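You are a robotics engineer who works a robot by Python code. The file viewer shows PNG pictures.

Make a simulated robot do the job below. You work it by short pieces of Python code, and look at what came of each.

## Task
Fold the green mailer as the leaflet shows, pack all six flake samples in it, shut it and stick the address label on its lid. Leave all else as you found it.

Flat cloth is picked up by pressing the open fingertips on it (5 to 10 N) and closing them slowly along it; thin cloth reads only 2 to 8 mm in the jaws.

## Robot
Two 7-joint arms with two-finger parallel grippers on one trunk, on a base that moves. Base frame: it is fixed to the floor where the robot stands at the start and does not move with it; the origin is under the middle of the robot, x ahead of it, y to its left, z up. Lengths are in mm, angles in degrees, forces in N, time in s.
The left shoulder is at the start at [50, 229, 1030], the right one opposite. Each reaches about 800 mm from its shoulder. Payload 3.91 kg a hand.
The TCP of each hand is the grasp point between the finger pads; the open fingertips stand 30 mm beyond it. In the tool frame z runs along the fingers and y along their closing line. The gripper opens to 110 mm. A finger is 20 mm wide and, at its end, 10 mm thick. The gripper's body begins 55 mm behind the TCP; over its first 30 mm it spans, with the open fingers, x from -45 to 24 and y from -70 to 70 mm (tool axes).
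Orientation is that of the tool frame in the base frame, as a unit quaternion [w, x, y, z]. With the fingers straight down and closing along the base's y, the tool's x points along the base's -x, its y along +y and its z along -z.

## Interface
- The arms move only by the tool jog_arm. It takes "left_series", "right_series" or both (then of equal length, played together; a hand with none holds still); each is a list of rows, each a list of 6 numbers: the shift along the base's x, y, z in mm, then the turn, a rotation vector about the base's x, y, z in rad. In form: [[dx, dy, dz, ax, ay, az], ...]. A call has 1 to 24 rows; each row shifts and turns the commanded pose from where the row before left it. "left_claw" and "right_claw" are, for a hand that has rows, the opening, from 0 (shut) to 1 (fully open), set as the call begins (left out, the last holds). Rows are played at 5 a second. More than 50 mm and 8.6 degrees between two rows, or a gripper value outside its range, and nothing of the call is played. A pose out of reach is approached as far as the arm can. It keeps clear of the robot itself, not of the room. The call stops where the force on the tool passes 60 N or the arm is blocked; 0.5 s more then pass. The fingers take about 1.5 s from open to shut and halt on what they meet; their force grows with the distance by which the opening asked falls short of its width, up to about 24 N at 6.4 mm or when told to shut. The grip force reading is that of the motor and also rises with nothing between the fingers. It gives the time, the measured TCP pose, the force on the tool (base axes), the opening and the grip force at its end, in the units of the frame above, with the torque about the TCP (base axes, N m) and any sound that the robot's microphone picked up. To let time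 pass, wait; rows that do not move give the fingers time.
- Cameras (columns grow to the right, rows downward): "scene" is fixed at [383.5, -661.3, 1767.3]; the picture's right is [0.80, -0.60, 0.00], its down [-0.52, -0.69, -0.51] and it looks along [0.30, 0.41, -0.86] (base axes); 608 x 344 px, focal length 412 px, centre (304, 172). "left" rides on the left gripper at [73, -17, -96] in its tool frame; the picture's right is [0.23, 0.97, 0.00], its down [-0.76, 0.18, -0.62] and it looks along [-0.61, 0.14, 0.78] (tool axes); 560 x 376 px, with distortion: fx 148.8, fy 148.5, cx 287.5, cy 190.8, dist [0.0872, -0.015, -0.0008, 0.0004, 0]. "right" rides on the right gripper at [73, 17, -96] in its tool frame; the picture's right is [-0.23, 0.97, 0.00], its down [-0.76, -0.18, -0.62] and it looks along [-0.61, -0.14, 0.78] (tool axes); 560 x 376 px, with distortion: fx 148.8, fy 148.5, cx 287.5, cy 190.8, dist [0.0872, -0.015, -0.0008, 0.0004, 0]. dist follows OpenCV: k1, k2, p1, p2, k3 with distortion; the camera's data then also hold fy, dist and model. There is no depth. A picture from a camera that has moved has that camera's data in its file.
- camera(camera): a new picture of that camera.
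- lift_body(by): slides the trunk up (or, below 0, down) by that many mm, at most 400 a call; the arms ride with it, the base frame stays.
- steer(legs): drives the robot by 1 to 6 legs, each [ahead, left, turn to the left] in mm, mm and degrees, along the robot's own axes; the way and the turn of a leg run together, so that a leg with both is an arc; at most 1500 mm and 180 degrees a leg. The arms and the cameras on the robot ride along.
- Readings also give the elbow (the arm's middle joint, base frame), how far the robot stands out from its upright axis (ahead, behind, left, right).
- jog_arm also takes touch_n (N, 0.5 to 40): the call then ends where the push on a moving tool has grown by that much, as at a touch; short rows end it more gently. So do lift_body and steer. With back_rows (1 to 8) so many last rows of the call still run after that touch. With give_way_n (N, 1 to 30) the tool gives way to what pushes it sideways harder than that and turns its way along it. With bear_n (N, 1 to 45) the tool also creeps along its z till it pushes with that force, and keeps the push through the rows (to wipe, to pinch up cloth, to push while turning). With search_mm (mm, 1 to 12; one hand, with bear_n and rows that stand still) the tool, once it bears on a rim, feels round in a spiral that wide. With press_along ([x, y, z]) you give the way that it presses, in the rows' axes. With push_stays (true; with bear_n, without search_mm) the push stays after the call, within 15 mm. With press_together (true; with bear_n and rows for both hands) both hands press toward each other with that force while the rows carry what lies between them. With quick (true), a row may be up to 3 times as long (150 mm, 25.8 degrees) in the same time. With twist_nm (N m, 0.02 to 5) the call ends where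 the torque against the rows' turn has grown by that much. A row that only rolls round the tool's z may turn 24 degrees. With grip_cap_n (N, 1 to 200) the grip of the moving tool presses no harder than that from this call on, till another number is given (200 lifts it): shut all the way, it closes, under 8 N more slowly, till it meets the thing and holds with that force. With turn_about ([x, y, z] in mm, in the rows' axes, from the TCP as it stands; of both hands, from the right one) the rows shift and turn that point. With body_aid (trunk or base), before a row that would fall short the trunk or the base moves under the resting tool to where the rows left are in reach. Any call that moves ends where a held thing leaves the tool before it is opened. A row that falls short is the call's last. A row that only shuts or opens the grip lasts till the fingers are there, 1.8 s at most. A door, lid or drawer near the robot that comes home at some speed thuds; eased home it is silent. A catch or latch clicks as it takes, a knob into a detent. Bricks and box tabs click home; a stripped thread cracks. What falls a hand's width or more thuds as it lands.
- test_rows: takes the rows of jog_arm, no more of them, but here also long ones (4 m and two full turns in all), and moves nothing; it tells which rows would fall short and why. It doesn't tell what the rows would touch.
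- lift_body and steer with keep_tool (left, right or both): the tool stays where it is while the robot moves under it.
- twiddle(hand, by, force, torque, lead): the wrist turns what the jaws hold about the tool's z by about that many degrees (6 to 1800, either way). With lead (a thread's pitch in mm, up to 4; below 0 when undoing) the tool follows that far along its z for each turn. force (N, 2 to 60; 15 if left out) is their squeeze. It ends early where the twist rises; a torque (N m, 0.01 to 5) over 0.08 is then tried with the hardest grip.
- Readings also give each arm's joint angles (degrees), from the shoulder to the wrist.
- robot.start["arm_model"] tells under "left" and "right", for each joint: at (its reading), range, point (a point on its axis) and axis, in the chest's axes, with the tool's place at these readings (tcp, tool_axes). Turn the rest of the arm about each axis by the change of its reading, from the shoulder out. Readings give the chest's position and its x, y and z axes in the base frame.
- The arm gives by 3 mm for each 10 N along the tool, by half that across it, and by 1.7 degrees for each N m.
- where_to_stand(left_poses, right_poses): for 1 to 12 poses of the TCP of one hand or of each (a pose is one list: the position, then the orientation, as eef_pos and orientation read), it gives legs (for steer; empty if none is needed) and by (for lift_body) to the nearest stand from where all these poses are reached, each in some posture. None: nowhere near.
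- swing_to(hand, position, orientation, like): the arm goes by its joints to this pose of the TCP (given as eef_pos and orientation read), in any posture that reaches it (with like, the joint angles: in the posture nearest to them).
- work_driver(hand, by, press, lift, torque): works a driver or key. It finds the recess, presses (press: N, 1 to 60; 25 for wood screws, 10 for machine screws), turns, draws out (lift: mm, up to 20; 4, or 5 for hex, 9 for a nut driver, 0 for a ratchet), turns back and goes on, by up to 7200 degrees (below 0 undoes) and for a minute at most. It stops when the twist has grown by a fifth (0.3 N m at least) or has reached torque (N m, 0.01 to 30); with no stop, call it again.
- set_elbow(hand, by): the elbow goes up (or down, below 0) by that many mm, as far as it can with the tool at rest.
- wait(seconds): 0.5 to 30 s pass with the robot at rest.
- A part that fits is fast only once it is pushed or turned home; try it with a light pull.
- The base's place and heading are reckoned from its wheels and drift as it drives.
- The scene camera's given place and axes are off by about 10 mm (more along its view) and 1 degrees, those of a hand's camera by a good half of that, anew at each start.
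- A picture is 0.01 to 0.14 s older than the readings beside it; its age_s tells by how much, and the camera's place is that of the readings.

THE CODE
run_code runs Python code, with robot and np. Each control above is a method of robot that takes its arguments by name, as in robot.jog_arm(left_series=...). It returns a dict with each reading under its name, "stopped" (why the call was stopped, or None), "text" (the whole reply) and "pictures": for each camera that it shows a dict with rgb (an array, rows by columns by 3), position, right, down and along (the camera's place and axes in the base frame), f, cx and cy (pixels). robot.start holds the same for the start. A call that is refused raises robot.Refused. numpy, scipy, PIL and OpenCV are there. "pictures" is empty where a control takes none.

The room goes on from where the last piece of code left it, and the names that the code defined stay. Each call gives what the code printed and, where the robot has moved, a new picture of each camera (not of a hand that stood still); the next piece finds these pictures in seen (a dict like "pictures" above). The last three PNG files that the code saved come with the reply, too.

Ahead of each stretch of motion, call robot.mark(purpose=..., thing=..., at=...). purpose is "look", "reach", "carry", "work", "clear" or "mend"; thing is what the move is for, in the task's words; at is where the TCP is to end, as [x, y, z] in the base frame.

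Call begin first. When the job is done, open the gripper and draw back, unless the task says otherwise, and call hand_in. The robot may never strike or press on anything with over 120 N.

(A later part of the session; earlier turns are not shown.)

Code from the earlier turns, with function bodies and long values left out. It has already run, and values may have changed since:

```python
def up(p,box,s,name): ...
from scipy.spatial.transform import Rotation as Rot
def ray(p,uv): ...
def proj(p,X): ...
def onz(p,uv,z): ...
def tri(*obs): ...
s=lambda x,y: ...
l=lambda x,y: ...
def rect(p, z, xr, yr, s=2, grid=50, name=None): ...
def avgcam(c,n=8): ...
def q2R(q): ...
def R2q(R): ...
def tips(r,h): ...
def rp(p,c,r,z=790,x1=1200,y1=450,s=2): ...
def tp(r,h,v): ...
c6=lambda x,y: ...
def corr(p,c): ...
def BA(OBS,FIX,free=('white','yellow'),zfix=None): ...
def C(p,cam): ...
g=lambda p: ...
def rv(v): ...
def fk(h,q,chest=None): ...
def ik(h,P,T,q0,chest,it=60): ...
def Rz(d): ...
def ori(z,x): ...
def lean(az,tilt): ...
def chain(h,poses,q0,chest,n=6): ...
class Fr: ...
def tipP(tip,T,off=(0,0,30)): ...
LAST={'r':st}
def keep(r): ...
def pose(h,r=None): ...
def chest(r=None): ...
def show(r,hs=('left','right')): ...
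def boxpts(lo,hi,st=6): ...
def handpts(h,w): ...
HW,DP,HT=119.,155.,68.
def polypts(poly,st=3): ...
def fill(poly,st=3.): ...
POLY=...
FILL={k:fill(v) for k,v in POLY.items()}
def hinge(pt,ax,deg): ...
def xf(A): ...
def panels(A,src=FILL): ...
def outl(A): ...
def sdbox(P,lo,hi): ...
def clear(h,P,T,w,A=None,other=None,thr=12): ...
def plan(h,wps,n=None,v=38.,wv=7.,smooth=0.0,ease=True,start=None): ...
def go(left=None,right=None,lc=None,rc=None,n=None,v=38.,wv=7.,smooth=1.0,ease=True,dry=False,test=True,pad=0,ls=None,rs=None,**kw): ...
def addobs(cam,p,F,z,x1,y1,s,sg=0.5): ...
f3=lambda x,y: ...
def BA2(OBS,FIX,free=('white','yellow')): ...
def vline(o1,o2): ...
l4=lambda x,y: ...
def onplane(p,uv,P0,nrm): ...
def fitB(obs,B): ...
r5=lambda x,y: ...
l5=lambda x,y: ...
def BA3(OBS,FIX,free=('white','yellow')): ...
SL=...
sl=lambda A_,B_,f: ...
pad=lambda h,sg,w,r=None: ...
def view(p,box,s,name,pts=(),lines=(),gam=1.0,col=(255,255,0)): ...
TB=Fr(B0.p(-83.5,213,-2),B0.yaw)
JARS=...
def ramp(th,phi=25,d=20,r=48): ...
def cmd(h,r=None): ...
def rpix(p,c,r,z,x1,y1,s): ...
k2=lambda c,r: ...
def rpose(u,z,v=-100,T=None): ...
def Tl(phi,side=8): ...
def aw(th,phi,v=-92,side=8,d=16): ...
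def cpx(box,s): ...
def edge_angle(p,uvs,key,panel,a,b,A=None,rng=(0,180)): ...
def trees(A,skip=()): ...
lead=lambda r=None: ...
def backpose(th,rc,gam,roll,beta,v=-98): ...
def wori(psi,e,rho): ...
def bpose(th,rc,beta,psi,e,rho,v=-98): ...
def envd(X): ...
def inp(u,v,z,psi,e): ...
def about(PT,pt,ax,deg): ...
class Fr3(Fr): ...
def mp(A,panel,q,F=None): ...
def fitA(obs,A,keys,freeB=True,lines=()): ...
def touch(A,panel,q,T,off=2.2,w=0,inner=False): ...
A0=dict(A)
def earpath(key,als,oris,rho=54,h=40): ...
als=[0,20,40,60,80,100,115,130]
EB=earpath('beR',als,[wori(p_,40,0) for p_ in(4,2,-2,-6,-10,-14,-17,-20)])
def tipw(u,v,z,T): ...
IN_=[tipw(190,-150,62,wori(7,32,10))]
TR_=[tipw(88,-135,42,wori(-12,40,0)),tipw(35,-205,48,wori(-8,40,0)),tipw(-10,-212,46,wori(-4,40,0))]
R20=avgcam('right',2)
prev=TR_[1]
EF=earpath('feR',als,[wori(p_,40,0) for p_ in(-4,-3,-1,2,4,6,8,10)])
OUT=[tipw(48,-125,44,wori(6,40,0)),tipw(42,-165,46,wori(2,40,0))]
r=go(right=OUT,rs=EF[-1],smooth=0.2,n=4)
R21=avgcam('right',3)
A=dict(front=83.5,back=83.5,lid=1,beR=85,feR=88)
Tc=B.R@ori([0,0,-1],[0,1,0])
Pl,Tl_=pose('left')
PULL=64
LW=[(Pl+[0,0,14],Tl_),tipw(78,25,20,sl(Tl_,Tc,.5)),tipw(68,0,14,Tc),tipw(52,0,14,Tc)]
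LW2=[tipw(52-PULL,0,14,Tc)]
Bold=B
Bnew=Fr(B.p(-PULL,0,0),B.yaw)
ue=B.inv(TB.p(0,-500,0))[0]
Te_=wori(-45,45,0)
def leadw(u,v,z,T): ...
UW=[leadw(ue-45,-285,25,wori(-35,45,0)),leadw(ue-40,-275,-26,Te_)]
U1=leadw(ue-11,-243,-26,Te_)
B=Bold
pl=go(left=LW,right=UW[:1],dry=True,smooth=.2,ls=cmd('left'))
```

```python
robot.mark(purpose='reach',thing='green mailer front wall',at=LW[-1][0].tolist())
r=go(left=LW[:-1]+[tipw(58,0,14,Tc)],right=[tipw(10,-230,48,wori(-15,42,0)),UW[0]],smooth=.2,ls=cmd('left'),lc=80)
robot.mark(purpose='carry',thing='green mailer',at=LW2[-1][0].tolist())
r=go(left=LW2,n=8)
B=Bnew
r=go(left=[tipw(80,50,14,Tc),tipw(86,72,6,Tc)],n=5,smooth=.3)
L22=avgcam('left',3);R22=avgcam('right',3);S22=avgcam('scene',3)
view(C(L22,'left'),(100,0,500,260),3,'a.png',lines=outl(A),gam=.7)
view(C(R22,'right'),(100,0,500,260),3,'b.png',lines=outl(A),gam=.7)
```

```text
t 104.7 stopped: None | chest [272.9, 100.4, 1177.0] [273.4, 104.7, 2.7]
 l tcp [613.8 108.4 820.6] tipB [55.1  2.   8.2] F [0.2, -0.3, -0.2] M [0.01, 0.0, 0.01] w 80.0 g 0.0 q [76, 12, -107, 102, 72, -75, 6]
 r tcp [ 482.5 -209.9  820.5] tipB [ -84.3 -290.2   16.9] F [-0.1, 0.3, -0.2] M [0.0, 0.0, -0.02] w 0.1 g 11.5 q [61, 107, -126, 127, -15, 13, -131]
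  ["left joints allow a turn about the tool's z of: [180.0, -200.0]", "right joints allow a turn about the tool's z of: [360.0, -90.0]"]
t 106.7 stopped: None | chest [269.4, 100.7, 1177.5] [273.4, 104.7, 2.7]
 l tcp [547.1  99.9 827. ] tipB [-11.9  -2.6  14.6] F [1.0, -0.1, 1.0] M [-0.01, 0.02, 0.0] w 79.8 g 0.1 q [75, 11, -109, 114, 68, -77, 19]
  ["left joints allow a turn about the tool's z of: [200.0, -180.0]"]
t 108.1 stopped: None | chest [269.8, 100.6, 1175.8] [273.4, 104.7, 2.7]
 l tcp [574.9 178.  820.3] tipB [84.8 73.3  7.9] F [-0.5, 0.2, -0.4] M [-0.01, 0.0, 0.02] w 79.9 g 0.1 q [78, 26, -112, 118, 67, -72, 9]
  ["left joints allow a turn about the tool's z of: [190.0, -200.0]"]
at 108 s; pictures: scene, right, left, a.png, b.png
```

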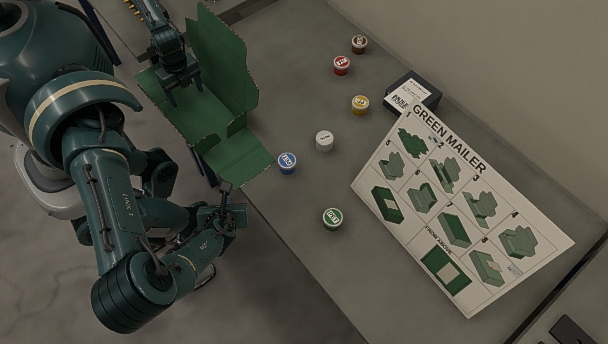

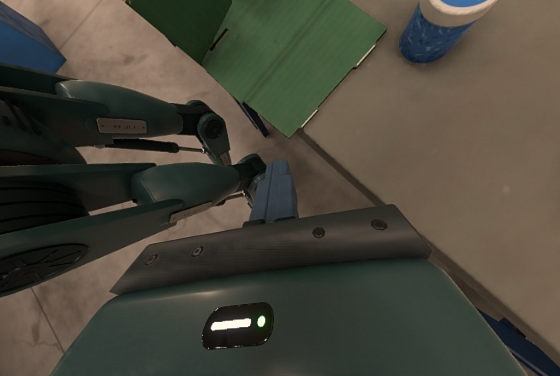

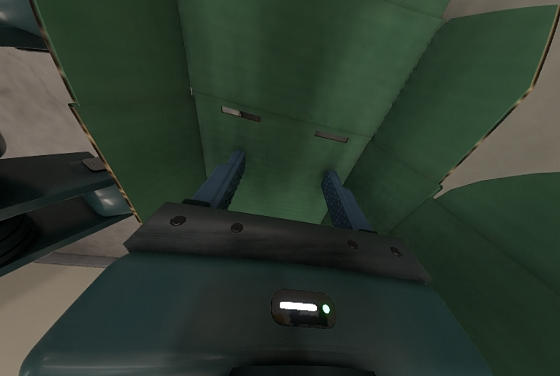

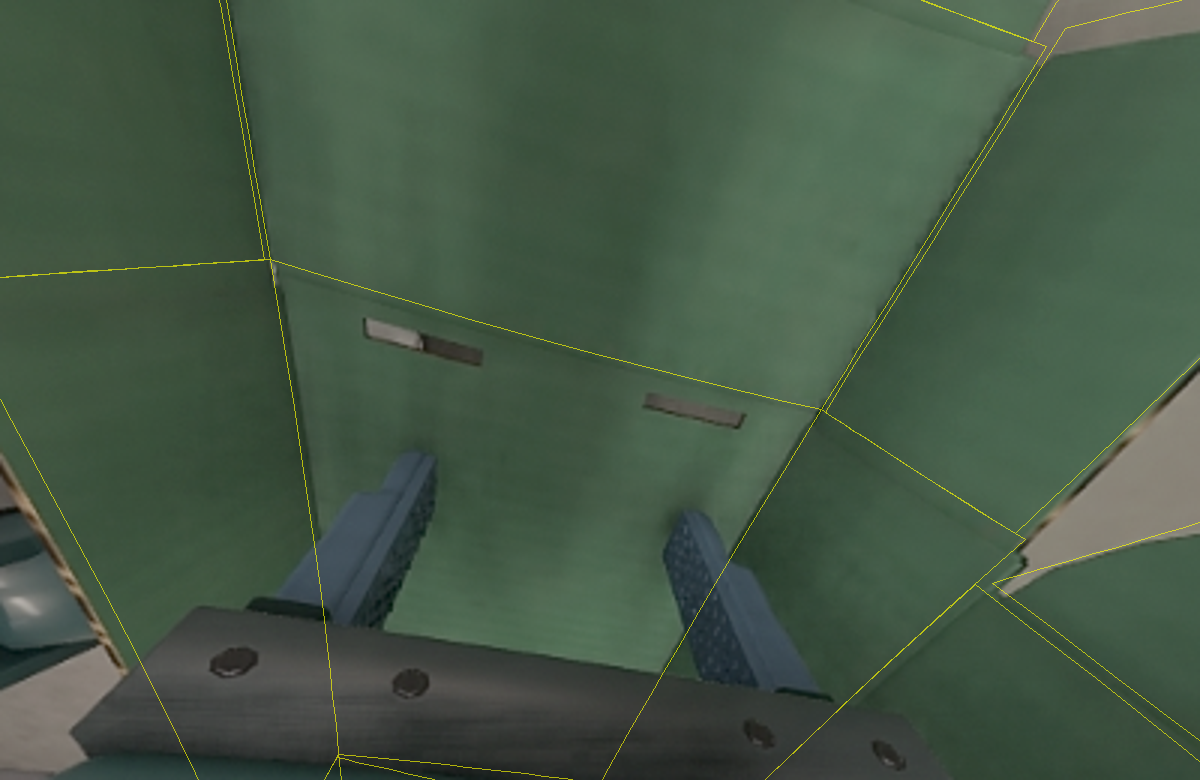

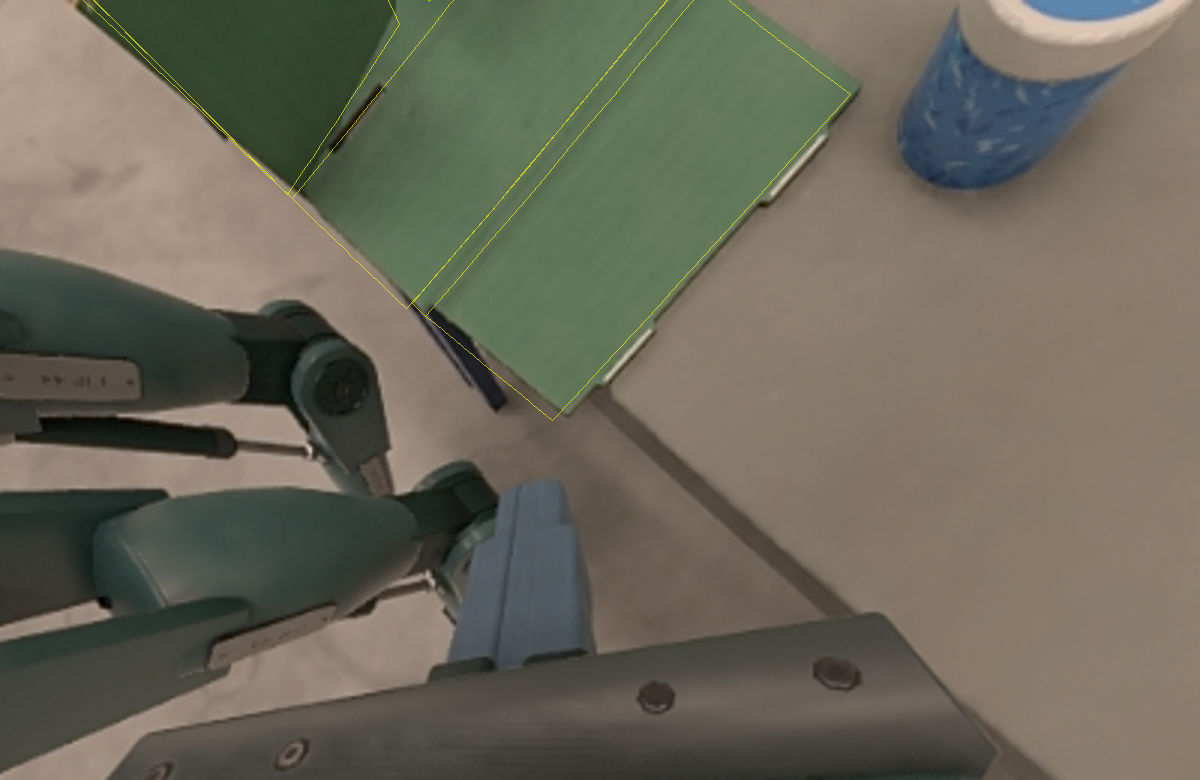

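```python
k=cpx((100,0),3);pl_=C(L22,'left');pr=C(R22,'right')
obs=[(pl_,'base',SL['sFL'],k(422,341)),(pl_,'base',SL['sBL'],k(694,411)),(pr,'base',SL['sFR'],k(357,119)),(pr,'inR',(7,-264),k(568,412)),(pr,'inR',(148,-264),k(860,86)),(pl_,'back',(223,119,-1),k(1024,563))]
lines=[(pl_,'front',(-68,-119,-1.4),(-68,119,-1.4),k(*uv)) for uv in[(5,465),(120,668)]]
B,A=fitA(obs,A,['front','back'],lines=lines)
print('edge',B.inv(onz(pr,k(607,386),780)),B.inv(onz(pr,k(850,610),780)),B.inv(TB.p(0,-500,0)))
Tc=B.R@ori([0,0,-1],[0,1,0])
robot.mark(purpose='work',thing='green mailer base',at=B.p(86,72,30).tolist())
r=keep(robot.jog_arm(left_series=[[0,0,-3,0,0,0]]*4+[[0,0,-1,0,0,0]]*2+[[0]*6]*2,bear_n=22,push_stays=True));show(r,['left'])
```

```text
B [497.2  95.1 782.4] 4.26 {'front': 78.6, 'back': 82.7} res [ 0.7  0.7 -0.1 -0.3 -1.3  0.1  0.   2.1  2.4  0.3  0.1 -3.6  0.3 -0.4]
edge [  25.5 -265.7   -2.4] [  20.1 -378.    -2.4] [  23.7 -240.7   -2. ]
t 109.9 stopped: None | chest [270.4, 99.1, 1176.4] [273.4, 104.7, 2.7]
 l tcp [574.8 178.5 813.3] tipB [83.6 77.3  0.9] F [-1.5, 4.7, 20.6] M [0.11, 0.02, 0.06] w 79.8 g 0.0 q [77, 25, -112, 117, 66, -72, 9]
  ["left joints allow a turn about the tool's z of: [190.0, -200.0]"]
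at 110 s; pictures: scene, left
```

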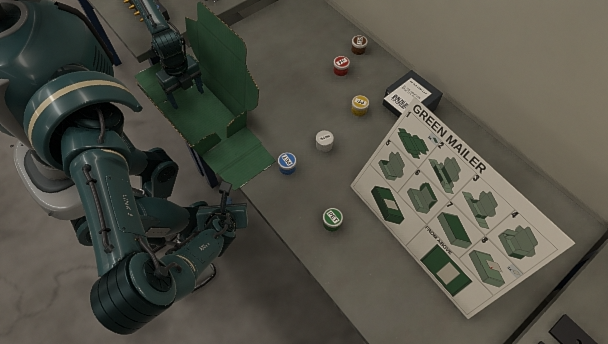

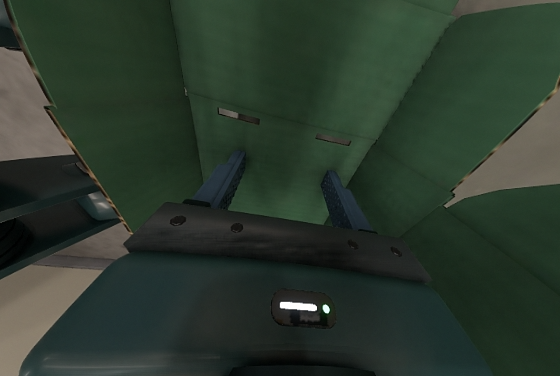

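```python
def hinge(pt,ax,deg):
    pt=np.array(pt,float)-[0,0,1.4];R=rv(np.array(ax,float)*np.radians(deg));M=np.eye(4);M[:3,:3]=R;M[:3,3]=pt-R@pt;return M
L23=avgcam('left',4);S23=avgcam('scene',6);R23=avgcam('right',4)
view(C(S23,'scene'),(125,0,305,200),7,'a.png',lines=outl(A),gam=.7)
view(C(L23,'left'),(0,0,560,260),3,'b.png',lines=outl(A),gam=.7)
view(C(R23,'right'),(100,0,300,120),7,'c.png',lines=outl(A),gam=.6)
```

```text
at 110 s; pictures: a.png, b.png, c.png
```

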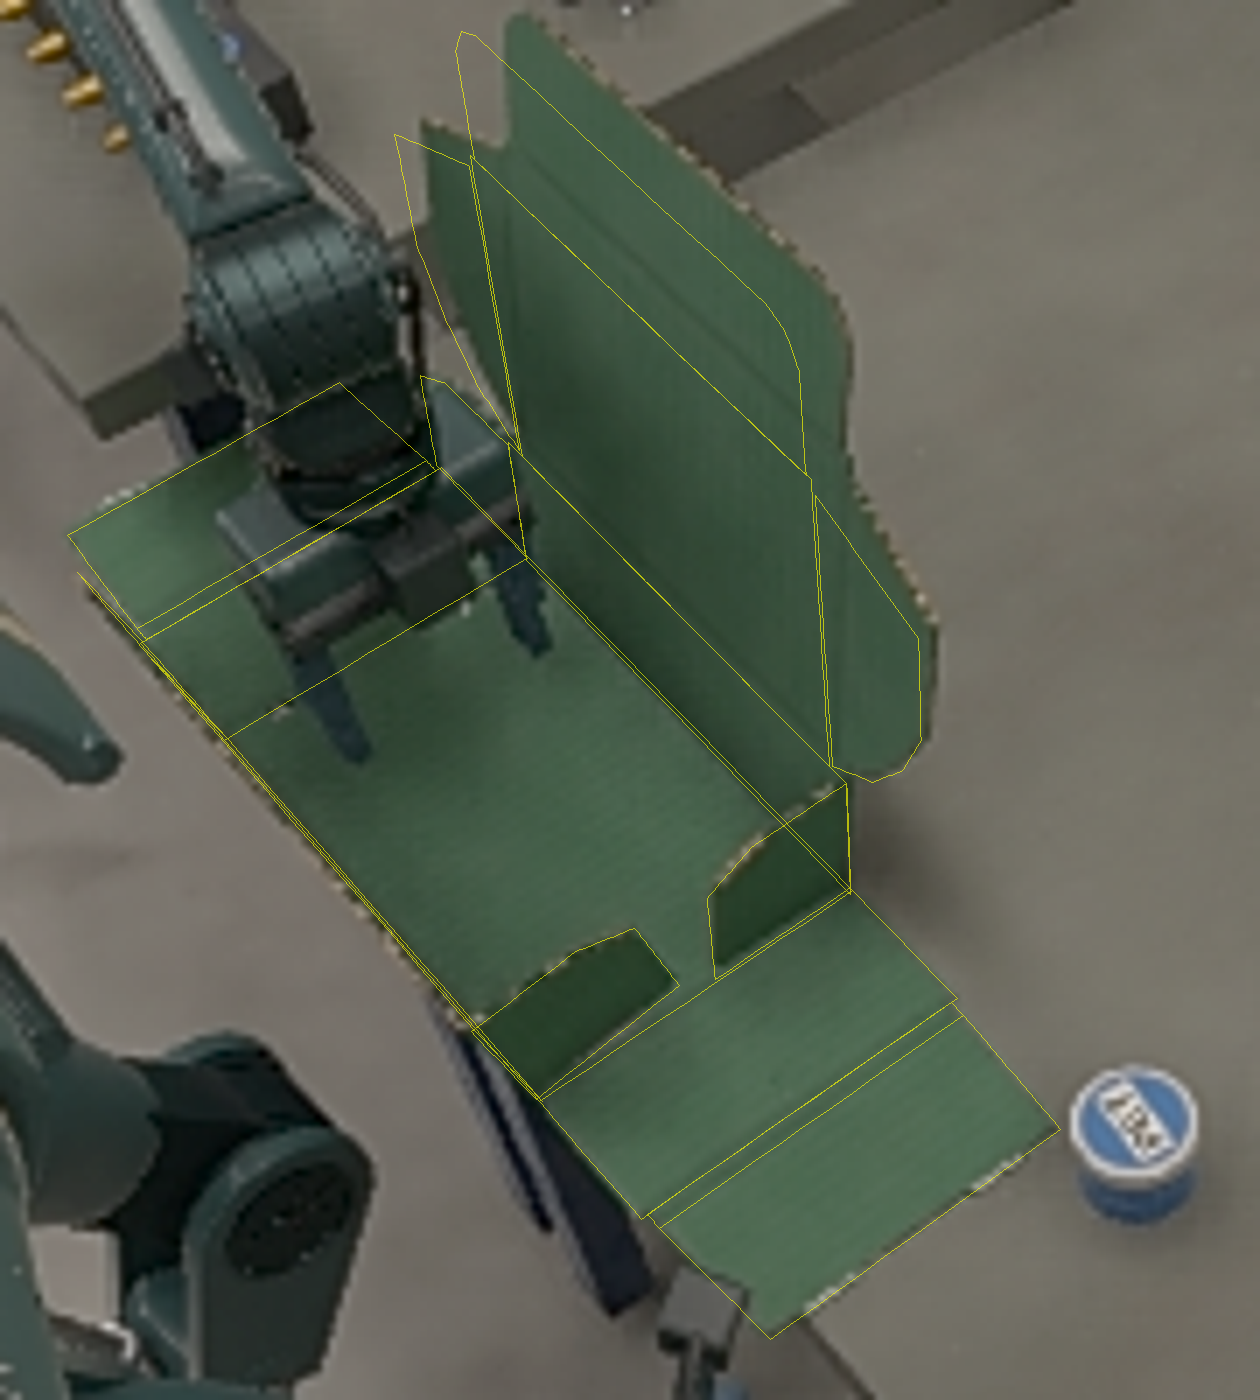

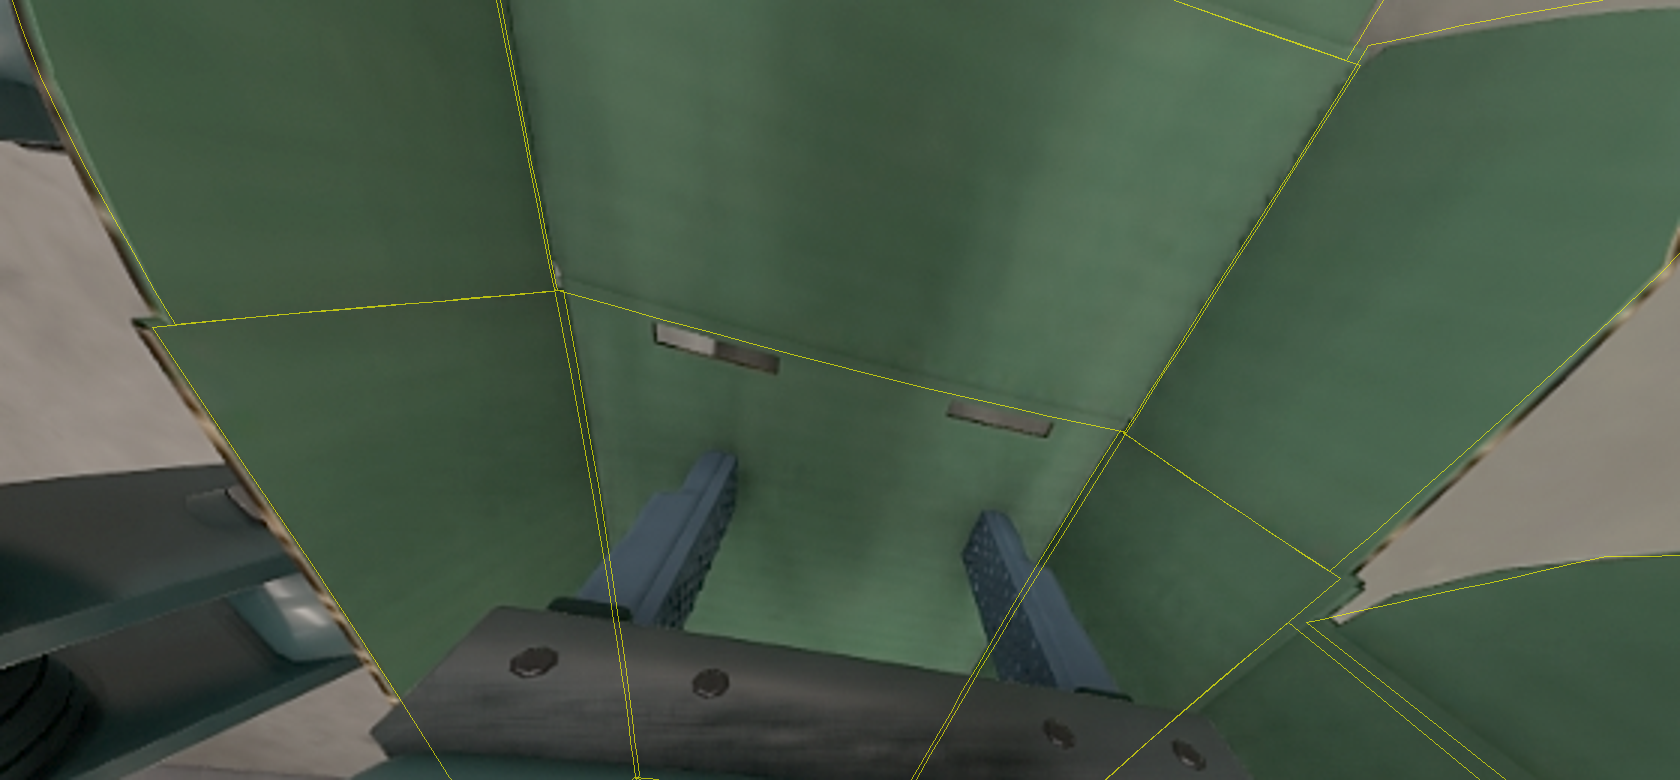

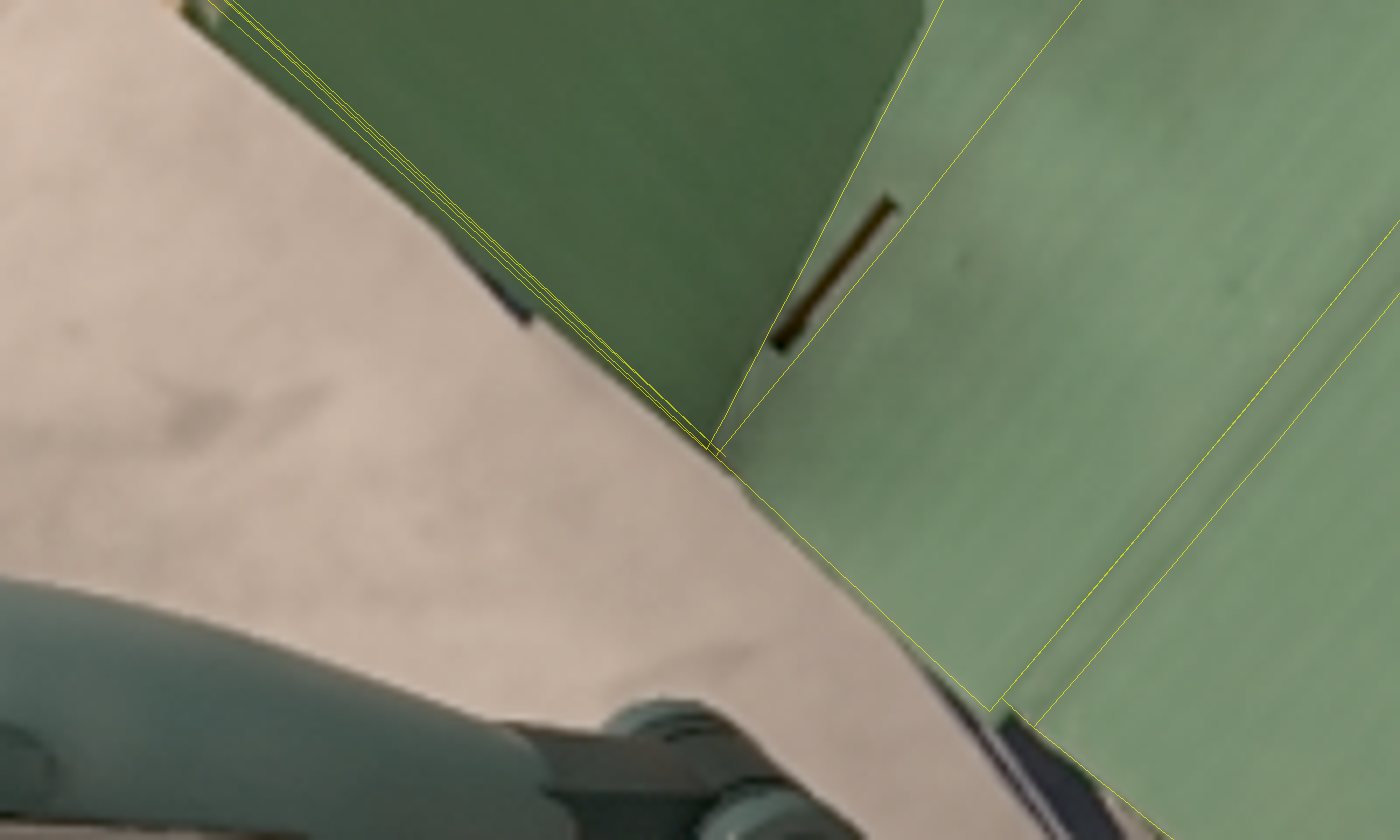

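```python
import inspect
print(A, B.p([0,0,0]) if hasattr(B,'p') else None)
```

```text
{'front': np.float64(78.58261696333912), 'back': np.float64(82.72555129063412), 'lid': 1, 'beR': 85, 'feR': 88} [497.2  95.1 782.4]
at 110 s; pictures: none, as the robot has not moved
```

```python
ps=C(avgcam('scene',6),'scene');pl=C(avgcam('left',6),'left');pr=C(avgcam('right',6),'right')
view(ps,(60,40,420,300),3,'s.png',lines=outl(A))
view(pl,(0,0,560,376),2,'l.png',lines=outl(A))
view(pr,(0,0,560,376),2,'r.png',lines=outl(A))
```

```text
at 110 s; pictures: s.png, l.png, r.png
```

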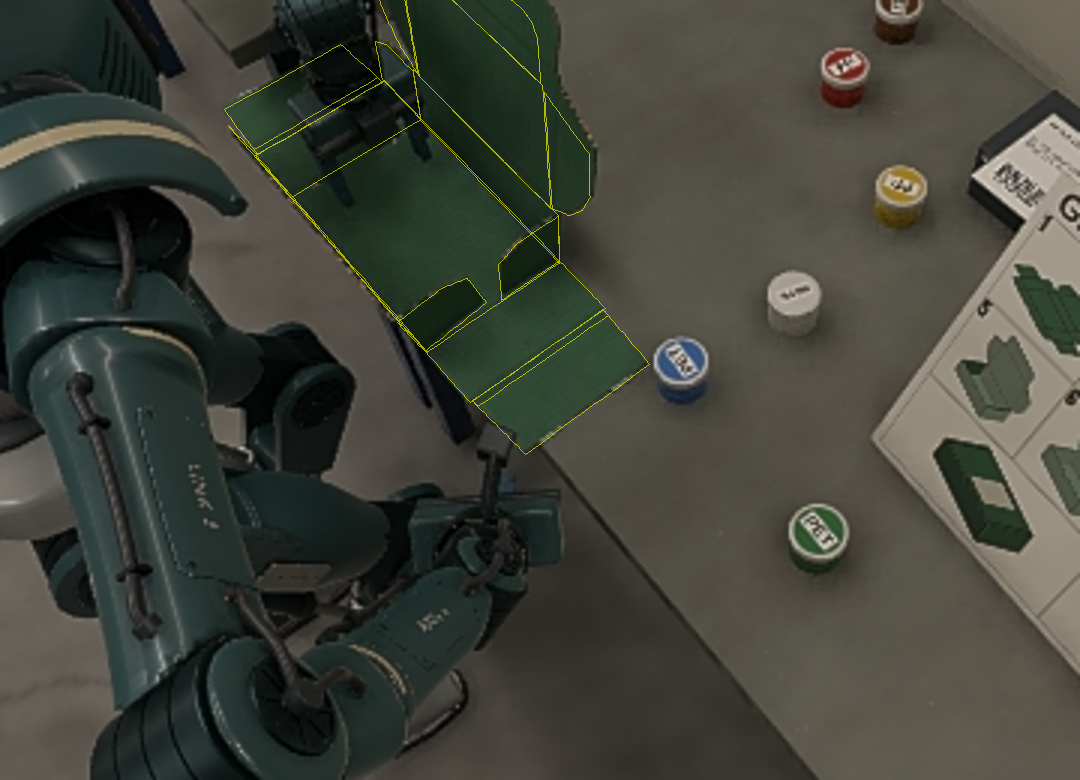

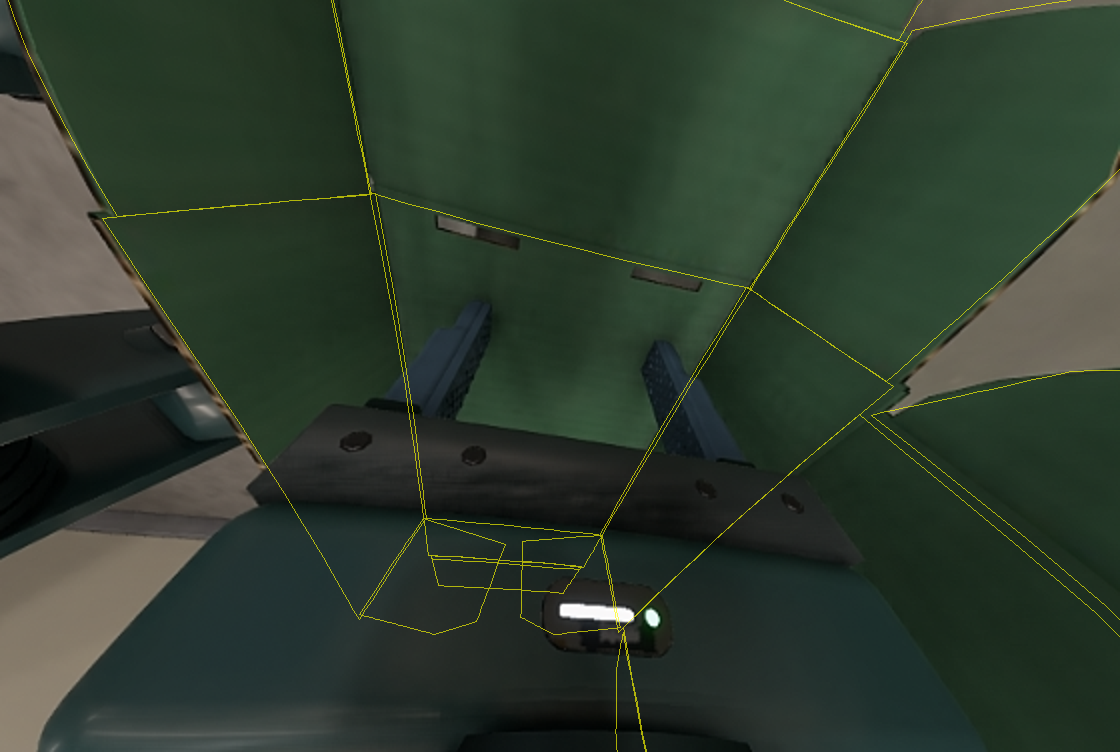

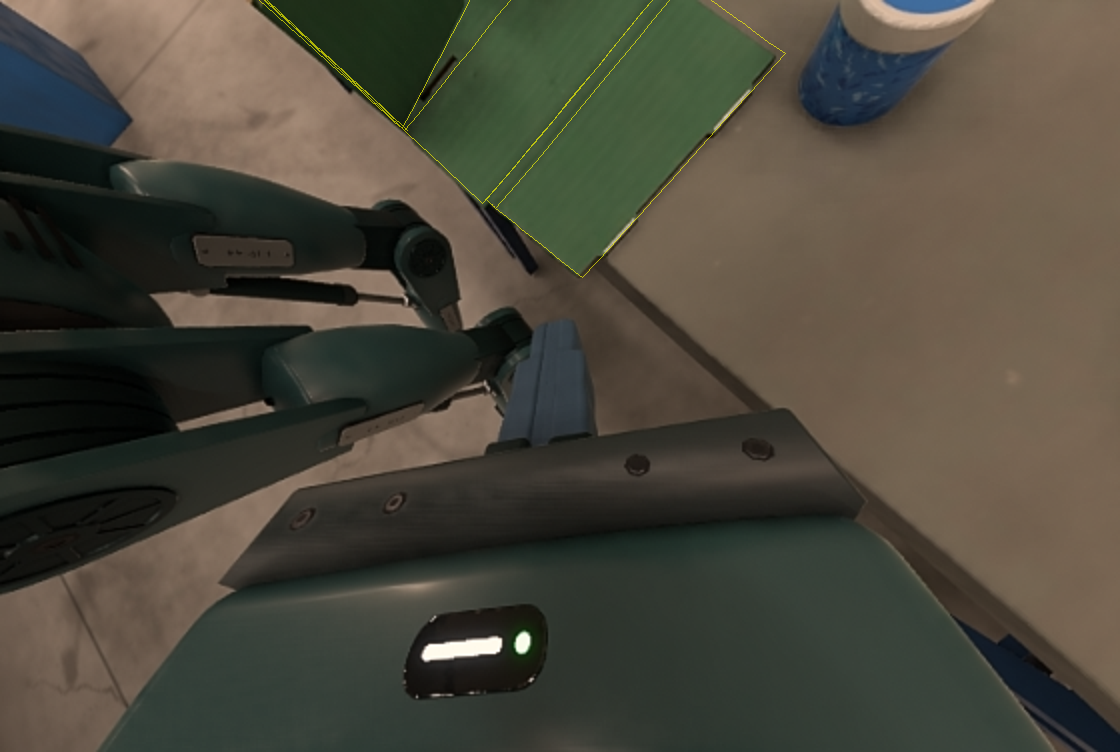

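```python
view(pr,(260,100,420,220),6,'r.png',gam=0.8)
for uv in [(306,130.5),(340,161),(386,203)]:
    print(uv,B.inv(onz(pr,uv,780)))
print(B.inv(onz(pr,(291,138),782.4)))
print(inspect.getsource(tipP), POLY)
print(LAST['r']['text'])
```

```text
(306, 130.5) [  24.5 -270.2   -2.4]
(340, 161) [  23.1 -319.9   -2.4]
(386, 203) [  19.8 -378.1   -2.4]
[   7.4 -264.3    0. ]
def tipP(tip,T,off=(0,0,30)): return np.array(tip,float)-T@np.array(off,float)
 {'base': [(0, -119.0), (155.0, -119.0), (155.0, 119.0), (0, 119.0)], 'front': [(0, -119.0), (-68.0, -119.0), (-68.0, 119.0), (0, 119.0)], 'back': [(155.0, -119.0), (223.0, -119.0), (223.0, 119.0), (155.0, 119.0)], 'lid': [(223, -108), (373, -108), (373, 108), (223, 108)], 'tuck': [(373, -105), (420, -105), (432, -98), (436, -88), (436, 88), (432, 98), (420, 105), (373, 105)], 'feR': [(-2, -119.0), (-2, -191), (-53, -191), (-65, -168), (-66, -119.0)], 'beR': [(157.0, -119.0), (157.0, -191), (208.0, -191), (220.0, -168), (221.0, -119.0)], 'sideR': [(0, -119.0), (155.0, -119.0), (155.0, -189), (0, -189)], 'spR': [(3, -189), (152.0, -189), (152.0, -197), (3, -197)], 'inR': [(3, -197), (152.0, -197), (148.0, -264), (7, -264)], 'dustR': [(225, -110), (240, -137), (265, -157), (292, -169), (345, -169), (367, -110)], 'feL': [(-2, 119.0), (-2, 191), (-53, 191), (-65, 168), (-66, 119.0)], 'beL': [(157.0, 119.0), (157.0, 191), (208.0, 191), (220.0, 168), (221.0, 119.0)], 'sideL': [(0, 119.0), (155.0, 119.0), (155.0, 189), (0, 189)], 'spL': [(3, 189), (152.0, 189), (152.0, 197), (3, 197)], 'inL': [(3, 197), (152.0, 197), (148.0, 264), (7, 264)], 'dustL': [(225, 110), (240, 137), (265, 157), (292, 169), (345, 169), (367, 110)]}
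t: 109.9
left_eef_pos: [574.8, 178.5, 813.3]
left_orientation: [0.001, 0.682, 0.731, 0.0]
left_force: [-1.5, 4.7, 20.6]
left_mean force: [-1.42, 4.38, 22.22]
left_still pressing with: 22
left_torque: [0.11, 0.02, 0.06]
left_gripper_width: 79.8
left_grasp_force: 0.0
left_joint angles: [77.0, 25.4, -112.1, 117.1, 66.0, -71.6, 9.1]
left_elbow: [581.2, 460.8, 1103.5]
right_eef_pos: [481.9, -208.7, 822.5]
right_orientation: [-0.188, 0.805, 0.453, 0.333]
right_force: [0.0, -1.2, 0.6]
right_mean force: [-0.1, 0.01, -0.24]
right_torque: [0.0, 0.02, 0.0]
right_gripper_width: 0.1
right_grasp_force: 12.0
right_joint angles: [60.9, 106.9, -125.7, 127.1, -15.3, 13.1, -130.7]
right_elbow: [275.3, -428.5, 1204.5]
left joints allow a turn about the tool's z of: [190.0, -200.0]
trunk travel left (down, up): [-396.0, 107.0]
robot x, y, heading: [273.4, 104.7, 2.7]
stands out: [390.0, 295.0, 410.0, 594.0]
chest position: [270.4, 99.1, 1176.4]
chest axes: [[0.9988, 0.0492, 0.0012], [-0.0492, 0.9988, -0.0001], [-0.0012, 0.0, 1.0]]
at 110 s; pictures: r.png
```

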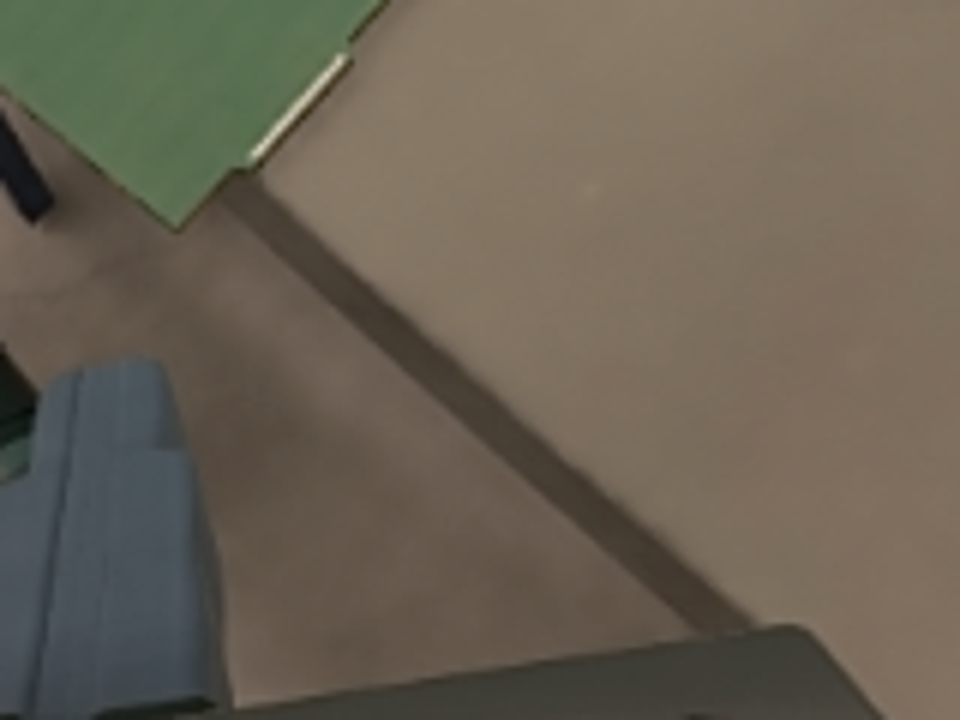

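```python
ue=25
Te_=wori(-45,45,0)
W1=[leadw(ue-40,-275,-26,Te_),leadw(ue-11,-243,-26,Te_)]
W2=[leadw(ue-11,-243,22,Te_)]
def sidep(s,b,sg,T,rho=45,u=77,off=2.2):
    k=-1 if s=='R' else 1
    return touch({**A,'side'+s:b,'in'+s:sg},'in'+s,(u,k*(197+rho)),T,off=off)
SP=[(15,15,wori(-35,45,0),45),(30,30,wori(-15,48,0),60),(45,42,wori(-5,55,-20),72),(65,42,wori(0,65,-45),77),(85,45,wori(0,78,-70),77),(89,62,wori(0,88,-90),77)]
for b,sg,T,u in SP: print(b,sg,B.R.T@T[:,0])
W3=[sidep('R',b,sg,T,45 if b<80 else 41,u) for b,sg,T,u in SP]
q0=LAST['r']['right_joint angles']
chain('right',[('a',*W1[0]),('b',*W1[1]),('c',*W2[0])]+[(str(s[:2]),*w) for s,w in zip(SP,W3)],q0,chest())
PLh,TLh=pose('left')
for w in W1+W2: print(B.inv(w[0]+30*w[1][:,2]),clear('right',*w,0,A,other=(PLh,TLh,80)))
for s,w in zip(SP,W3): print(s[:2],B.inv(w[0]+30*w[1][:,2]),clear('right',*w,0,{**A,'sideR':s[0],'inR':s[1]},other=(PLh,TLh,80)))
```

```text
15 15 [0.4 0.6 0.7]
30 30 [0.2 0.7 0.7]
45 42 [0.4 0.7 0.5]
65 42 [0.7 0.6 0.3]
85 45 [0.9 0.3 0.1]
89 62 [ 1. -0. -0.]
  a              [  78.  102. -147.  123.   30.    8. -172.] err 16 2 worst 23 elbow [ 292. -435. 1171.] wrist [ 405. -316.  919.]
  b              [  82.   97. -147.  125.   35.    3. -172.] err 27 4 worst 39 elbow [ 319. -437. 1164.] wrist [ 437. -294.  927.]
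  c              [  34.   96. -103.  133.  -64.  -12.  -71.] err 0 0 worst 34 elbow [ 335. -438. 1186.] wrist [ 423. -269.  953.]
  (15, 15)       [ 22.  94. -79. 129. -63.   3. -71.] err 0 0 worst 0 elbow [ 349. -437. 1182.] wrist [ 481. -276.  965.]
  (30, 30)       [ 23.  92. -61. 129. -69.  31. -66.] err 0 0 worst 0 elbow [ 358. -437. 1176.] wrist [ 546. -263. 1018.]
  (45, 42)       [ 30.  82. -53. 132. -84.  52. -29.] err 0 0 worst 0 elbow [ 386. -430. 1132.] wrist [ 581. -211. 1062.]
  (65, 42)       [ 44.  67. -57. 135. -97.  72.  14.] err 0 0 worst 0 elbow [ 446. -401. 1086.] wrist [ 592. -138. 1098.]
  (85, 45)       [  64.   50.  -78.  134. -105.   84.   60.] err 0 0 worst 0 elbow [ 537. -343. 1088.] wrist [ 585.  -47. 1111.]
  (89, 62)       [  80.   38.  -96.  130. -104.   84.   92.] err 0 0 worst 0 elbow [ 593. -289. 1129.] wrist [ 581.   10. 1102.]
[ -20.  -280.   -33.1] {}
[   9.  -248.   -33.1] {'fing:table': 2, 'fing:inR': 5}
[   9.  -248.    14.9] {'fing:inR': 8}
(15, 15) [  45.  -241.9   26.8] {'fing:inR': 0}
(30, 30) [  60.  -218.7   71.9] {'fing:inR': 3}
(45, 42) [  72.  -186.2   99.7] {'fing:inR': 2}
(65, 42) [  77.  -146.8  116.4] {'fing:inR': 2}
(85, 45) [  77. -103.  113.] {'fing:inR': 3, 'cam:tuck': 6}
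(89, 62) [ 77.  -83.  100.1] {'fing:inR': 2, 'cam:lid': 3, 'cam:tuck': 2, 'cam:dustR': 8}
at 110 s; pictures: none, as the robot has not moved
```

```python
SP=[(15,15,wori(-32,45,0),45),(30,30,wori(-12,48,5),60),(45,42,wori(0,55,25),72),(65,42,wori(0,65,50),77),(85,45,wori(0,78,75),77),(89,62,wori(0,88,90),77)]
W3=[sidep('R',b,sg,T,45 if b<80 else 41,u) for b,sg,T,u in SP]
chain('right',[('c',*W2[0])]+[(str(s[:2]),*w) for s,w in zip(SP,W3)],q0,chest())
for s,w in zip(SP,W3): print(s[:2],B.inv(w[0]+30*w[1][:,2]),clear('right',*w,0,{**A,'sideR':s[0],'inR':s[1]},other=(PLh,TLh,80)))
_=go(right=W1+W2,dry=True,smooth=0)
def rowsof(h,wps,start=None):
    P,T=start or pose(h);R=[]
    for p,t in wps:
        R.append(np.r_[p-P,Rot.from_matrix(t@T.T).as_rotvec()].round(4).tolist());P,T=p,t
    return R
print(robot.test_rows(right_series=rowsof('right',W1+W2+W3))['text'])
```

```text
c              [  76.  100. -141.  133.  -37.   -6. -101.] err 0 0 worst 0 elbow [ 302. -436. 1172.] wrist [ 423. -269.  953.]
  (15, 15)       [ 22.  94. -78. 128. -53.   7. -82.] err 0 0 worst 0 elbow [ 349. -437. 1181.] wrist [ 488. -280.  965.]
  (30, 30)       [ 23.  91. -60. 128. -68.  34. -74.] err 0 0 worst 0 elbow [ 360. -436. 1171.] wrist [ 553. -263. 1018.]
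  (45, 42)       [ 31.  80. -53. 129. -82.  56. -79.] err 0 0 worst 0 elbow [ 392. -427. 1124.] wrist [ 592. -211. 1062.]
  (65, 42)       [ 44.  67. -58. 135. -97.  72. -81.] err 0 0 worst 0 elbow [ 447. -402. 1088.] wrist [ 592. -138. 1098.]
  (85, 45)       [  67.   51.  -80.  134. -105.   82.  -85.] err 0 0 worst 0 elbow [ 539. -344. 1095.] wrist [ 585.  -47. 1110.]
  (89, 62)       [  82.   38.  -98.  130. -104.   82.  -88.] err 0 0 worst 0 elbow [ 595. -288. 1137.] wrist [ 581.   10. 1102.]
(15, 15) [  45.  -241.8   27.1] {'fing:inR': 1}
(30, 30) [  60.  -217.8   72.5] {'fing:inR': 2}
(45, 42) [  72.  -186.2   99.7] {'fing:inR': 2}
(65, 42) [  77.  -146.8  116.4] {'fing:inR': 2}
(85, 45) [  77.  -102.7  112.7] {'fing:inR': 3}
(89, 62) [ 77.  -83.  100.1] {'fing:inR': 2}
5 rows; right hand would fall short: row 2, 3 (row 2: joint 3 at its end (1 is at the shoulder); short by 20.0 mm and 4.0 degrees; another posture of the arm reaches the last pose; with body_aid the robot looks for a place from which the rows are in reach) {'right': (np.float64(36.0), np.float64(6.2))}
right hand would fall short: row 1, 2, 3, 4 (row 1: joint 3, 7 at its end (1 is at the shoulder); short by 18.0 mm and 3.0 degrees; another posture of the arm reaches the last pose; with body_aid the robot looks for a place from which the rows are in reach)
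at 110 s; pictures: scene
```

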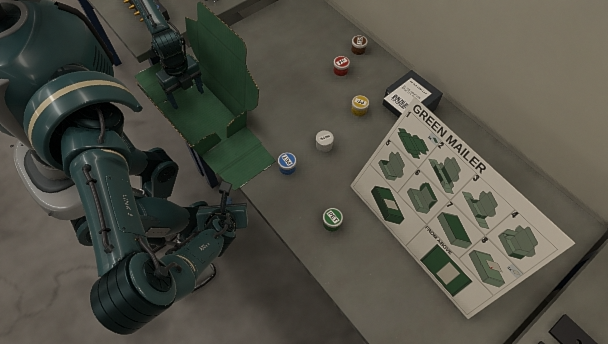

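```python
for psi in(-35,-25,-15,0):
    for e in(35,45,55):
        T=wori(psi,e,0)
        w=[leadw(-2,-275,-26,T),leadw(11,-243,-26,T),leadw(11,-243,22,T)]
        rows,_=plan('right',w,8,smooth=0)
        rows2,_=plan('right',W3,16,smooth=0,start=w[-1])
        t=robot.test_rows(right_series=np.vstack([rows,rows2]).round(4).tolist())['text']
        print(psi,e,t[:170],clear('right',*w[1],0,A))
```

```text
-35 35 right hand would fall short: row 3, 4, 5, 6 (row 3: joint 3, 7 at its end (1 is at the shoulder); short by 6.0 mm and 1.0 degrees; another posture of the arm reaches the  {'fing:table': 4, 'fing:inR': 10}
-35 45 right hand would fall short: row 5 (row 5: joint 3, 7 at its end (1 is at the shoulder); short by 22.0 mm and 0.0 degrees; another posture of the arm reaches the last pos {'fing:table': 4, 'fing:inR': 5}
-35 55 every row is in reach {'fing:table': 4, 'fing:inR': 1}
-25 35 every row is in reach {'fing:table': 3, 'fing:inR': 10, 'body:table': -3}
-25 45 every row is in reach {'fing:table': 3, 'fing:inR': 4}
-25 55 every row is in reach {'fing:table': 3, 'fing:inR': 1}
-15 35 every row is in reach {'fing:table': 2, 'fing:inR': 9, 'body:table': -3}
-15 45 every row is in reach {'fing:table': 1, 'fing:inR': 4, 'body:table': 7}
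-15 55 every row is in reach {'fing:table': 0, 'fing:inR': 1}
0 35 every row is in reach {'fing:table': -5, 'fing:inR': 9, 'body:table': -12}
0 45 every row is in reach {'fing:table': -5, 'fing:inR': 4, 'body:table': -1}
0 55 every row is in reach {'fing:table': -4, 'fing:inR': 1}
at 110 s; pictures: scene
```

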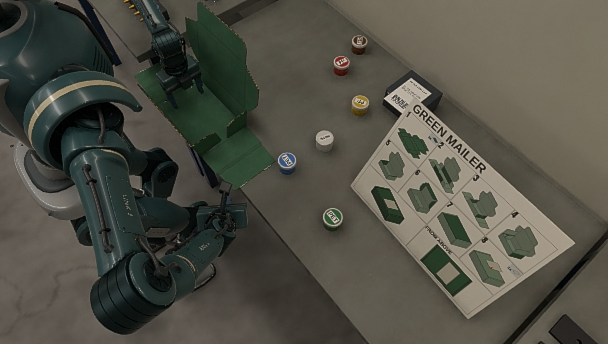

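```python
Te_=wori(-27,45,0)
w=[leadw(-4,-274,-20,Te_),leadw(10.5,-243,-26,Te_),leadw(10.5,-242,-10,Te_),leadw(11,-241,20,Te_)]
_=go(right=w,dry=True,smooth=0,v=22)
robot.mark(purpose='work',thing='right side wall of the mailer',at=w[-1][0].round().tolist())
r=go(right=w,smooth=0,v=20)
show(r,['left'])
```

```text
7 rows; every row is in reach {'right': (np.float64(22.0), np.float64(3.7))}
t 112.5 stopped: None | chest [268.1, 99.6, 1184.4] [273.3, 104.7, 2.7]
 r tcp [ 515.4 -169.1  814. ] tipB [   8.3 -246.    10.4] F [-1.5, -2.2, -0.1] M [-0.03, 0.0, 0.03] w 0.1 g 11.7 q [67, 95, -127, 125, -39, 11, -106]
  ["right joints allow a turn about the tool's z of: [360.0, -90.0]"]
t 112.5 stopped: None | chest [268.1, 99.6, 1184.4] [273.3, 104.7, 2.7]
 l tcp [574.9 178.4 813.3] tipB [83.7 77.2  0.9] F [-1.7, 4.7, 20.9] M [0.17, 0.08, 0.1] w 79.8 g 0.1 q [76, 25, -113, 116, 65, -71, 9]
  ["right joints allow a turn about the tool's z of: [360.0, -90.0]"]
at 113 s; pictures: scene, right
```

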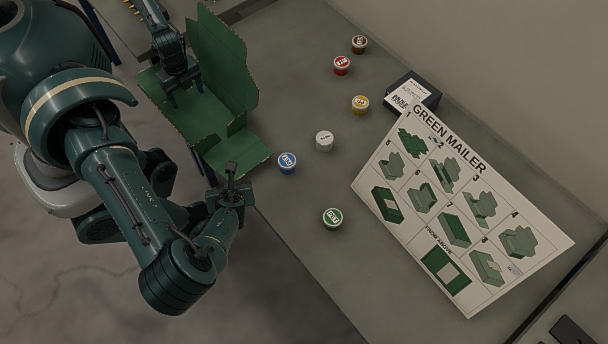

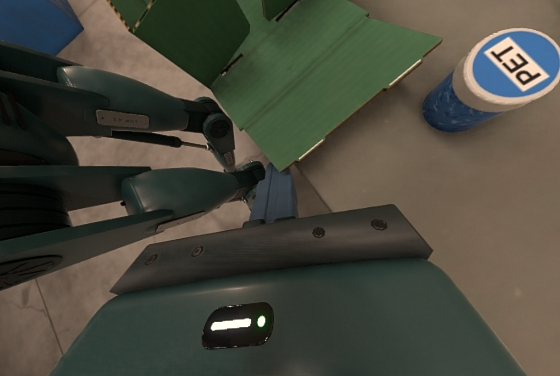

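```python
pr=C(avgcam('right',4),'right')
obs=[(pr,'inR',(7,-264),(281,171)),(pr,'inR',(148,-264),(442.5,41))]
F_,A1=fitA(obs,{**A,'sideR':10,'inR':10},['sideR','inR'],freeB=False)
view(pr,(100,0,480,230),3,'r.png',lines=outl(A1),gam=.8)
```

```text
B [497.2  95.1 782.4] 4.26 {'sideR': -0.0, 'inR': 27.2} res [-0.8  1.4 -0.1 -0.1]
at 113 s; pictures: r.png
```

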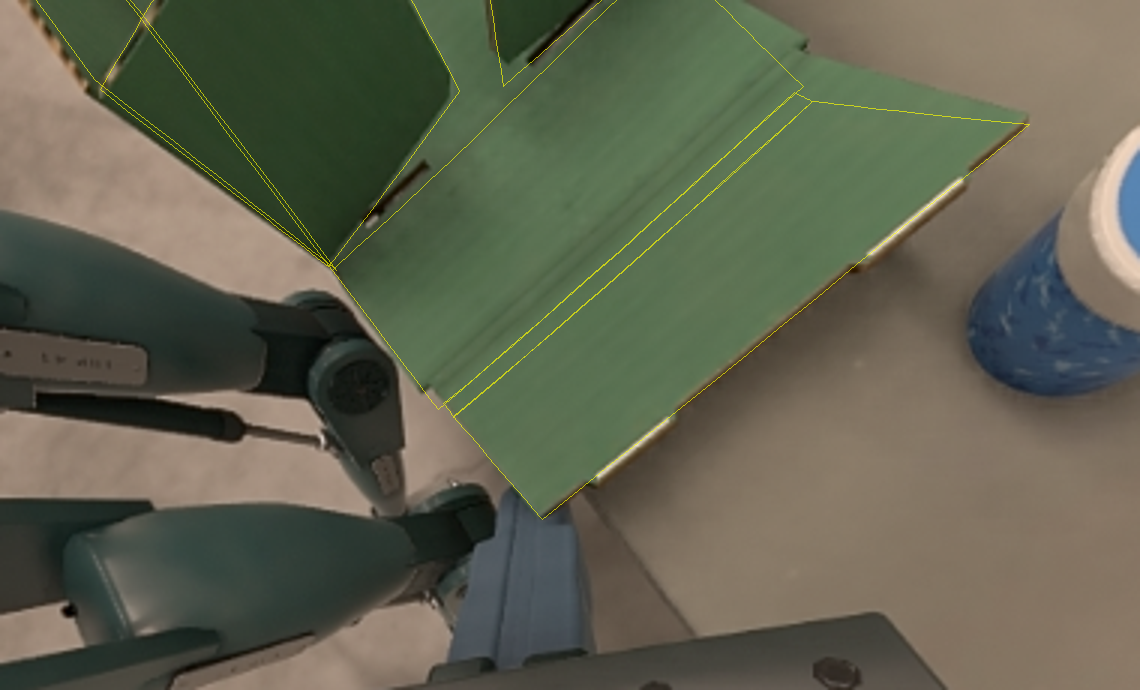

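```python
c_=cpx((100,0,480,230),3)
obs=[(pr,'inR',(7,-264),c_(543,517)),(pr,'inR',(148,-264),c_(1027,116)),(pr,'sideR',(0,-189),c_(421,390)),(pr,'sideR',(155,-189),c_(808,42))]
F_,A1=fitA(obs,{**A,'sideR':10,'inR':10},['sideR','inR'],freeB=False)
F_,A1=fitA(obs+[(pr,'base',(0,-119),c_(333,267))],{**A,'sideR':10,'inR':10},['sideR','inR'],freeB=True)
```

```text
B [497.2  95.1 782.4] 4.26 {'sideR': 8.4, 'inR': 12.1} res [0.8 2.2 7.6 0.  0.6 1.  1.8 0.1]
B [495.9  97.9 782.4] 4.64 {'sideR': 6.9, 'inR': 13.1} res [ 0.2  0.1  1.4  0.3  0.1 -0.1 -1.5  0.1 -2.  -0.8]
at 113 s; pictures: none, as the robot has not moved
```

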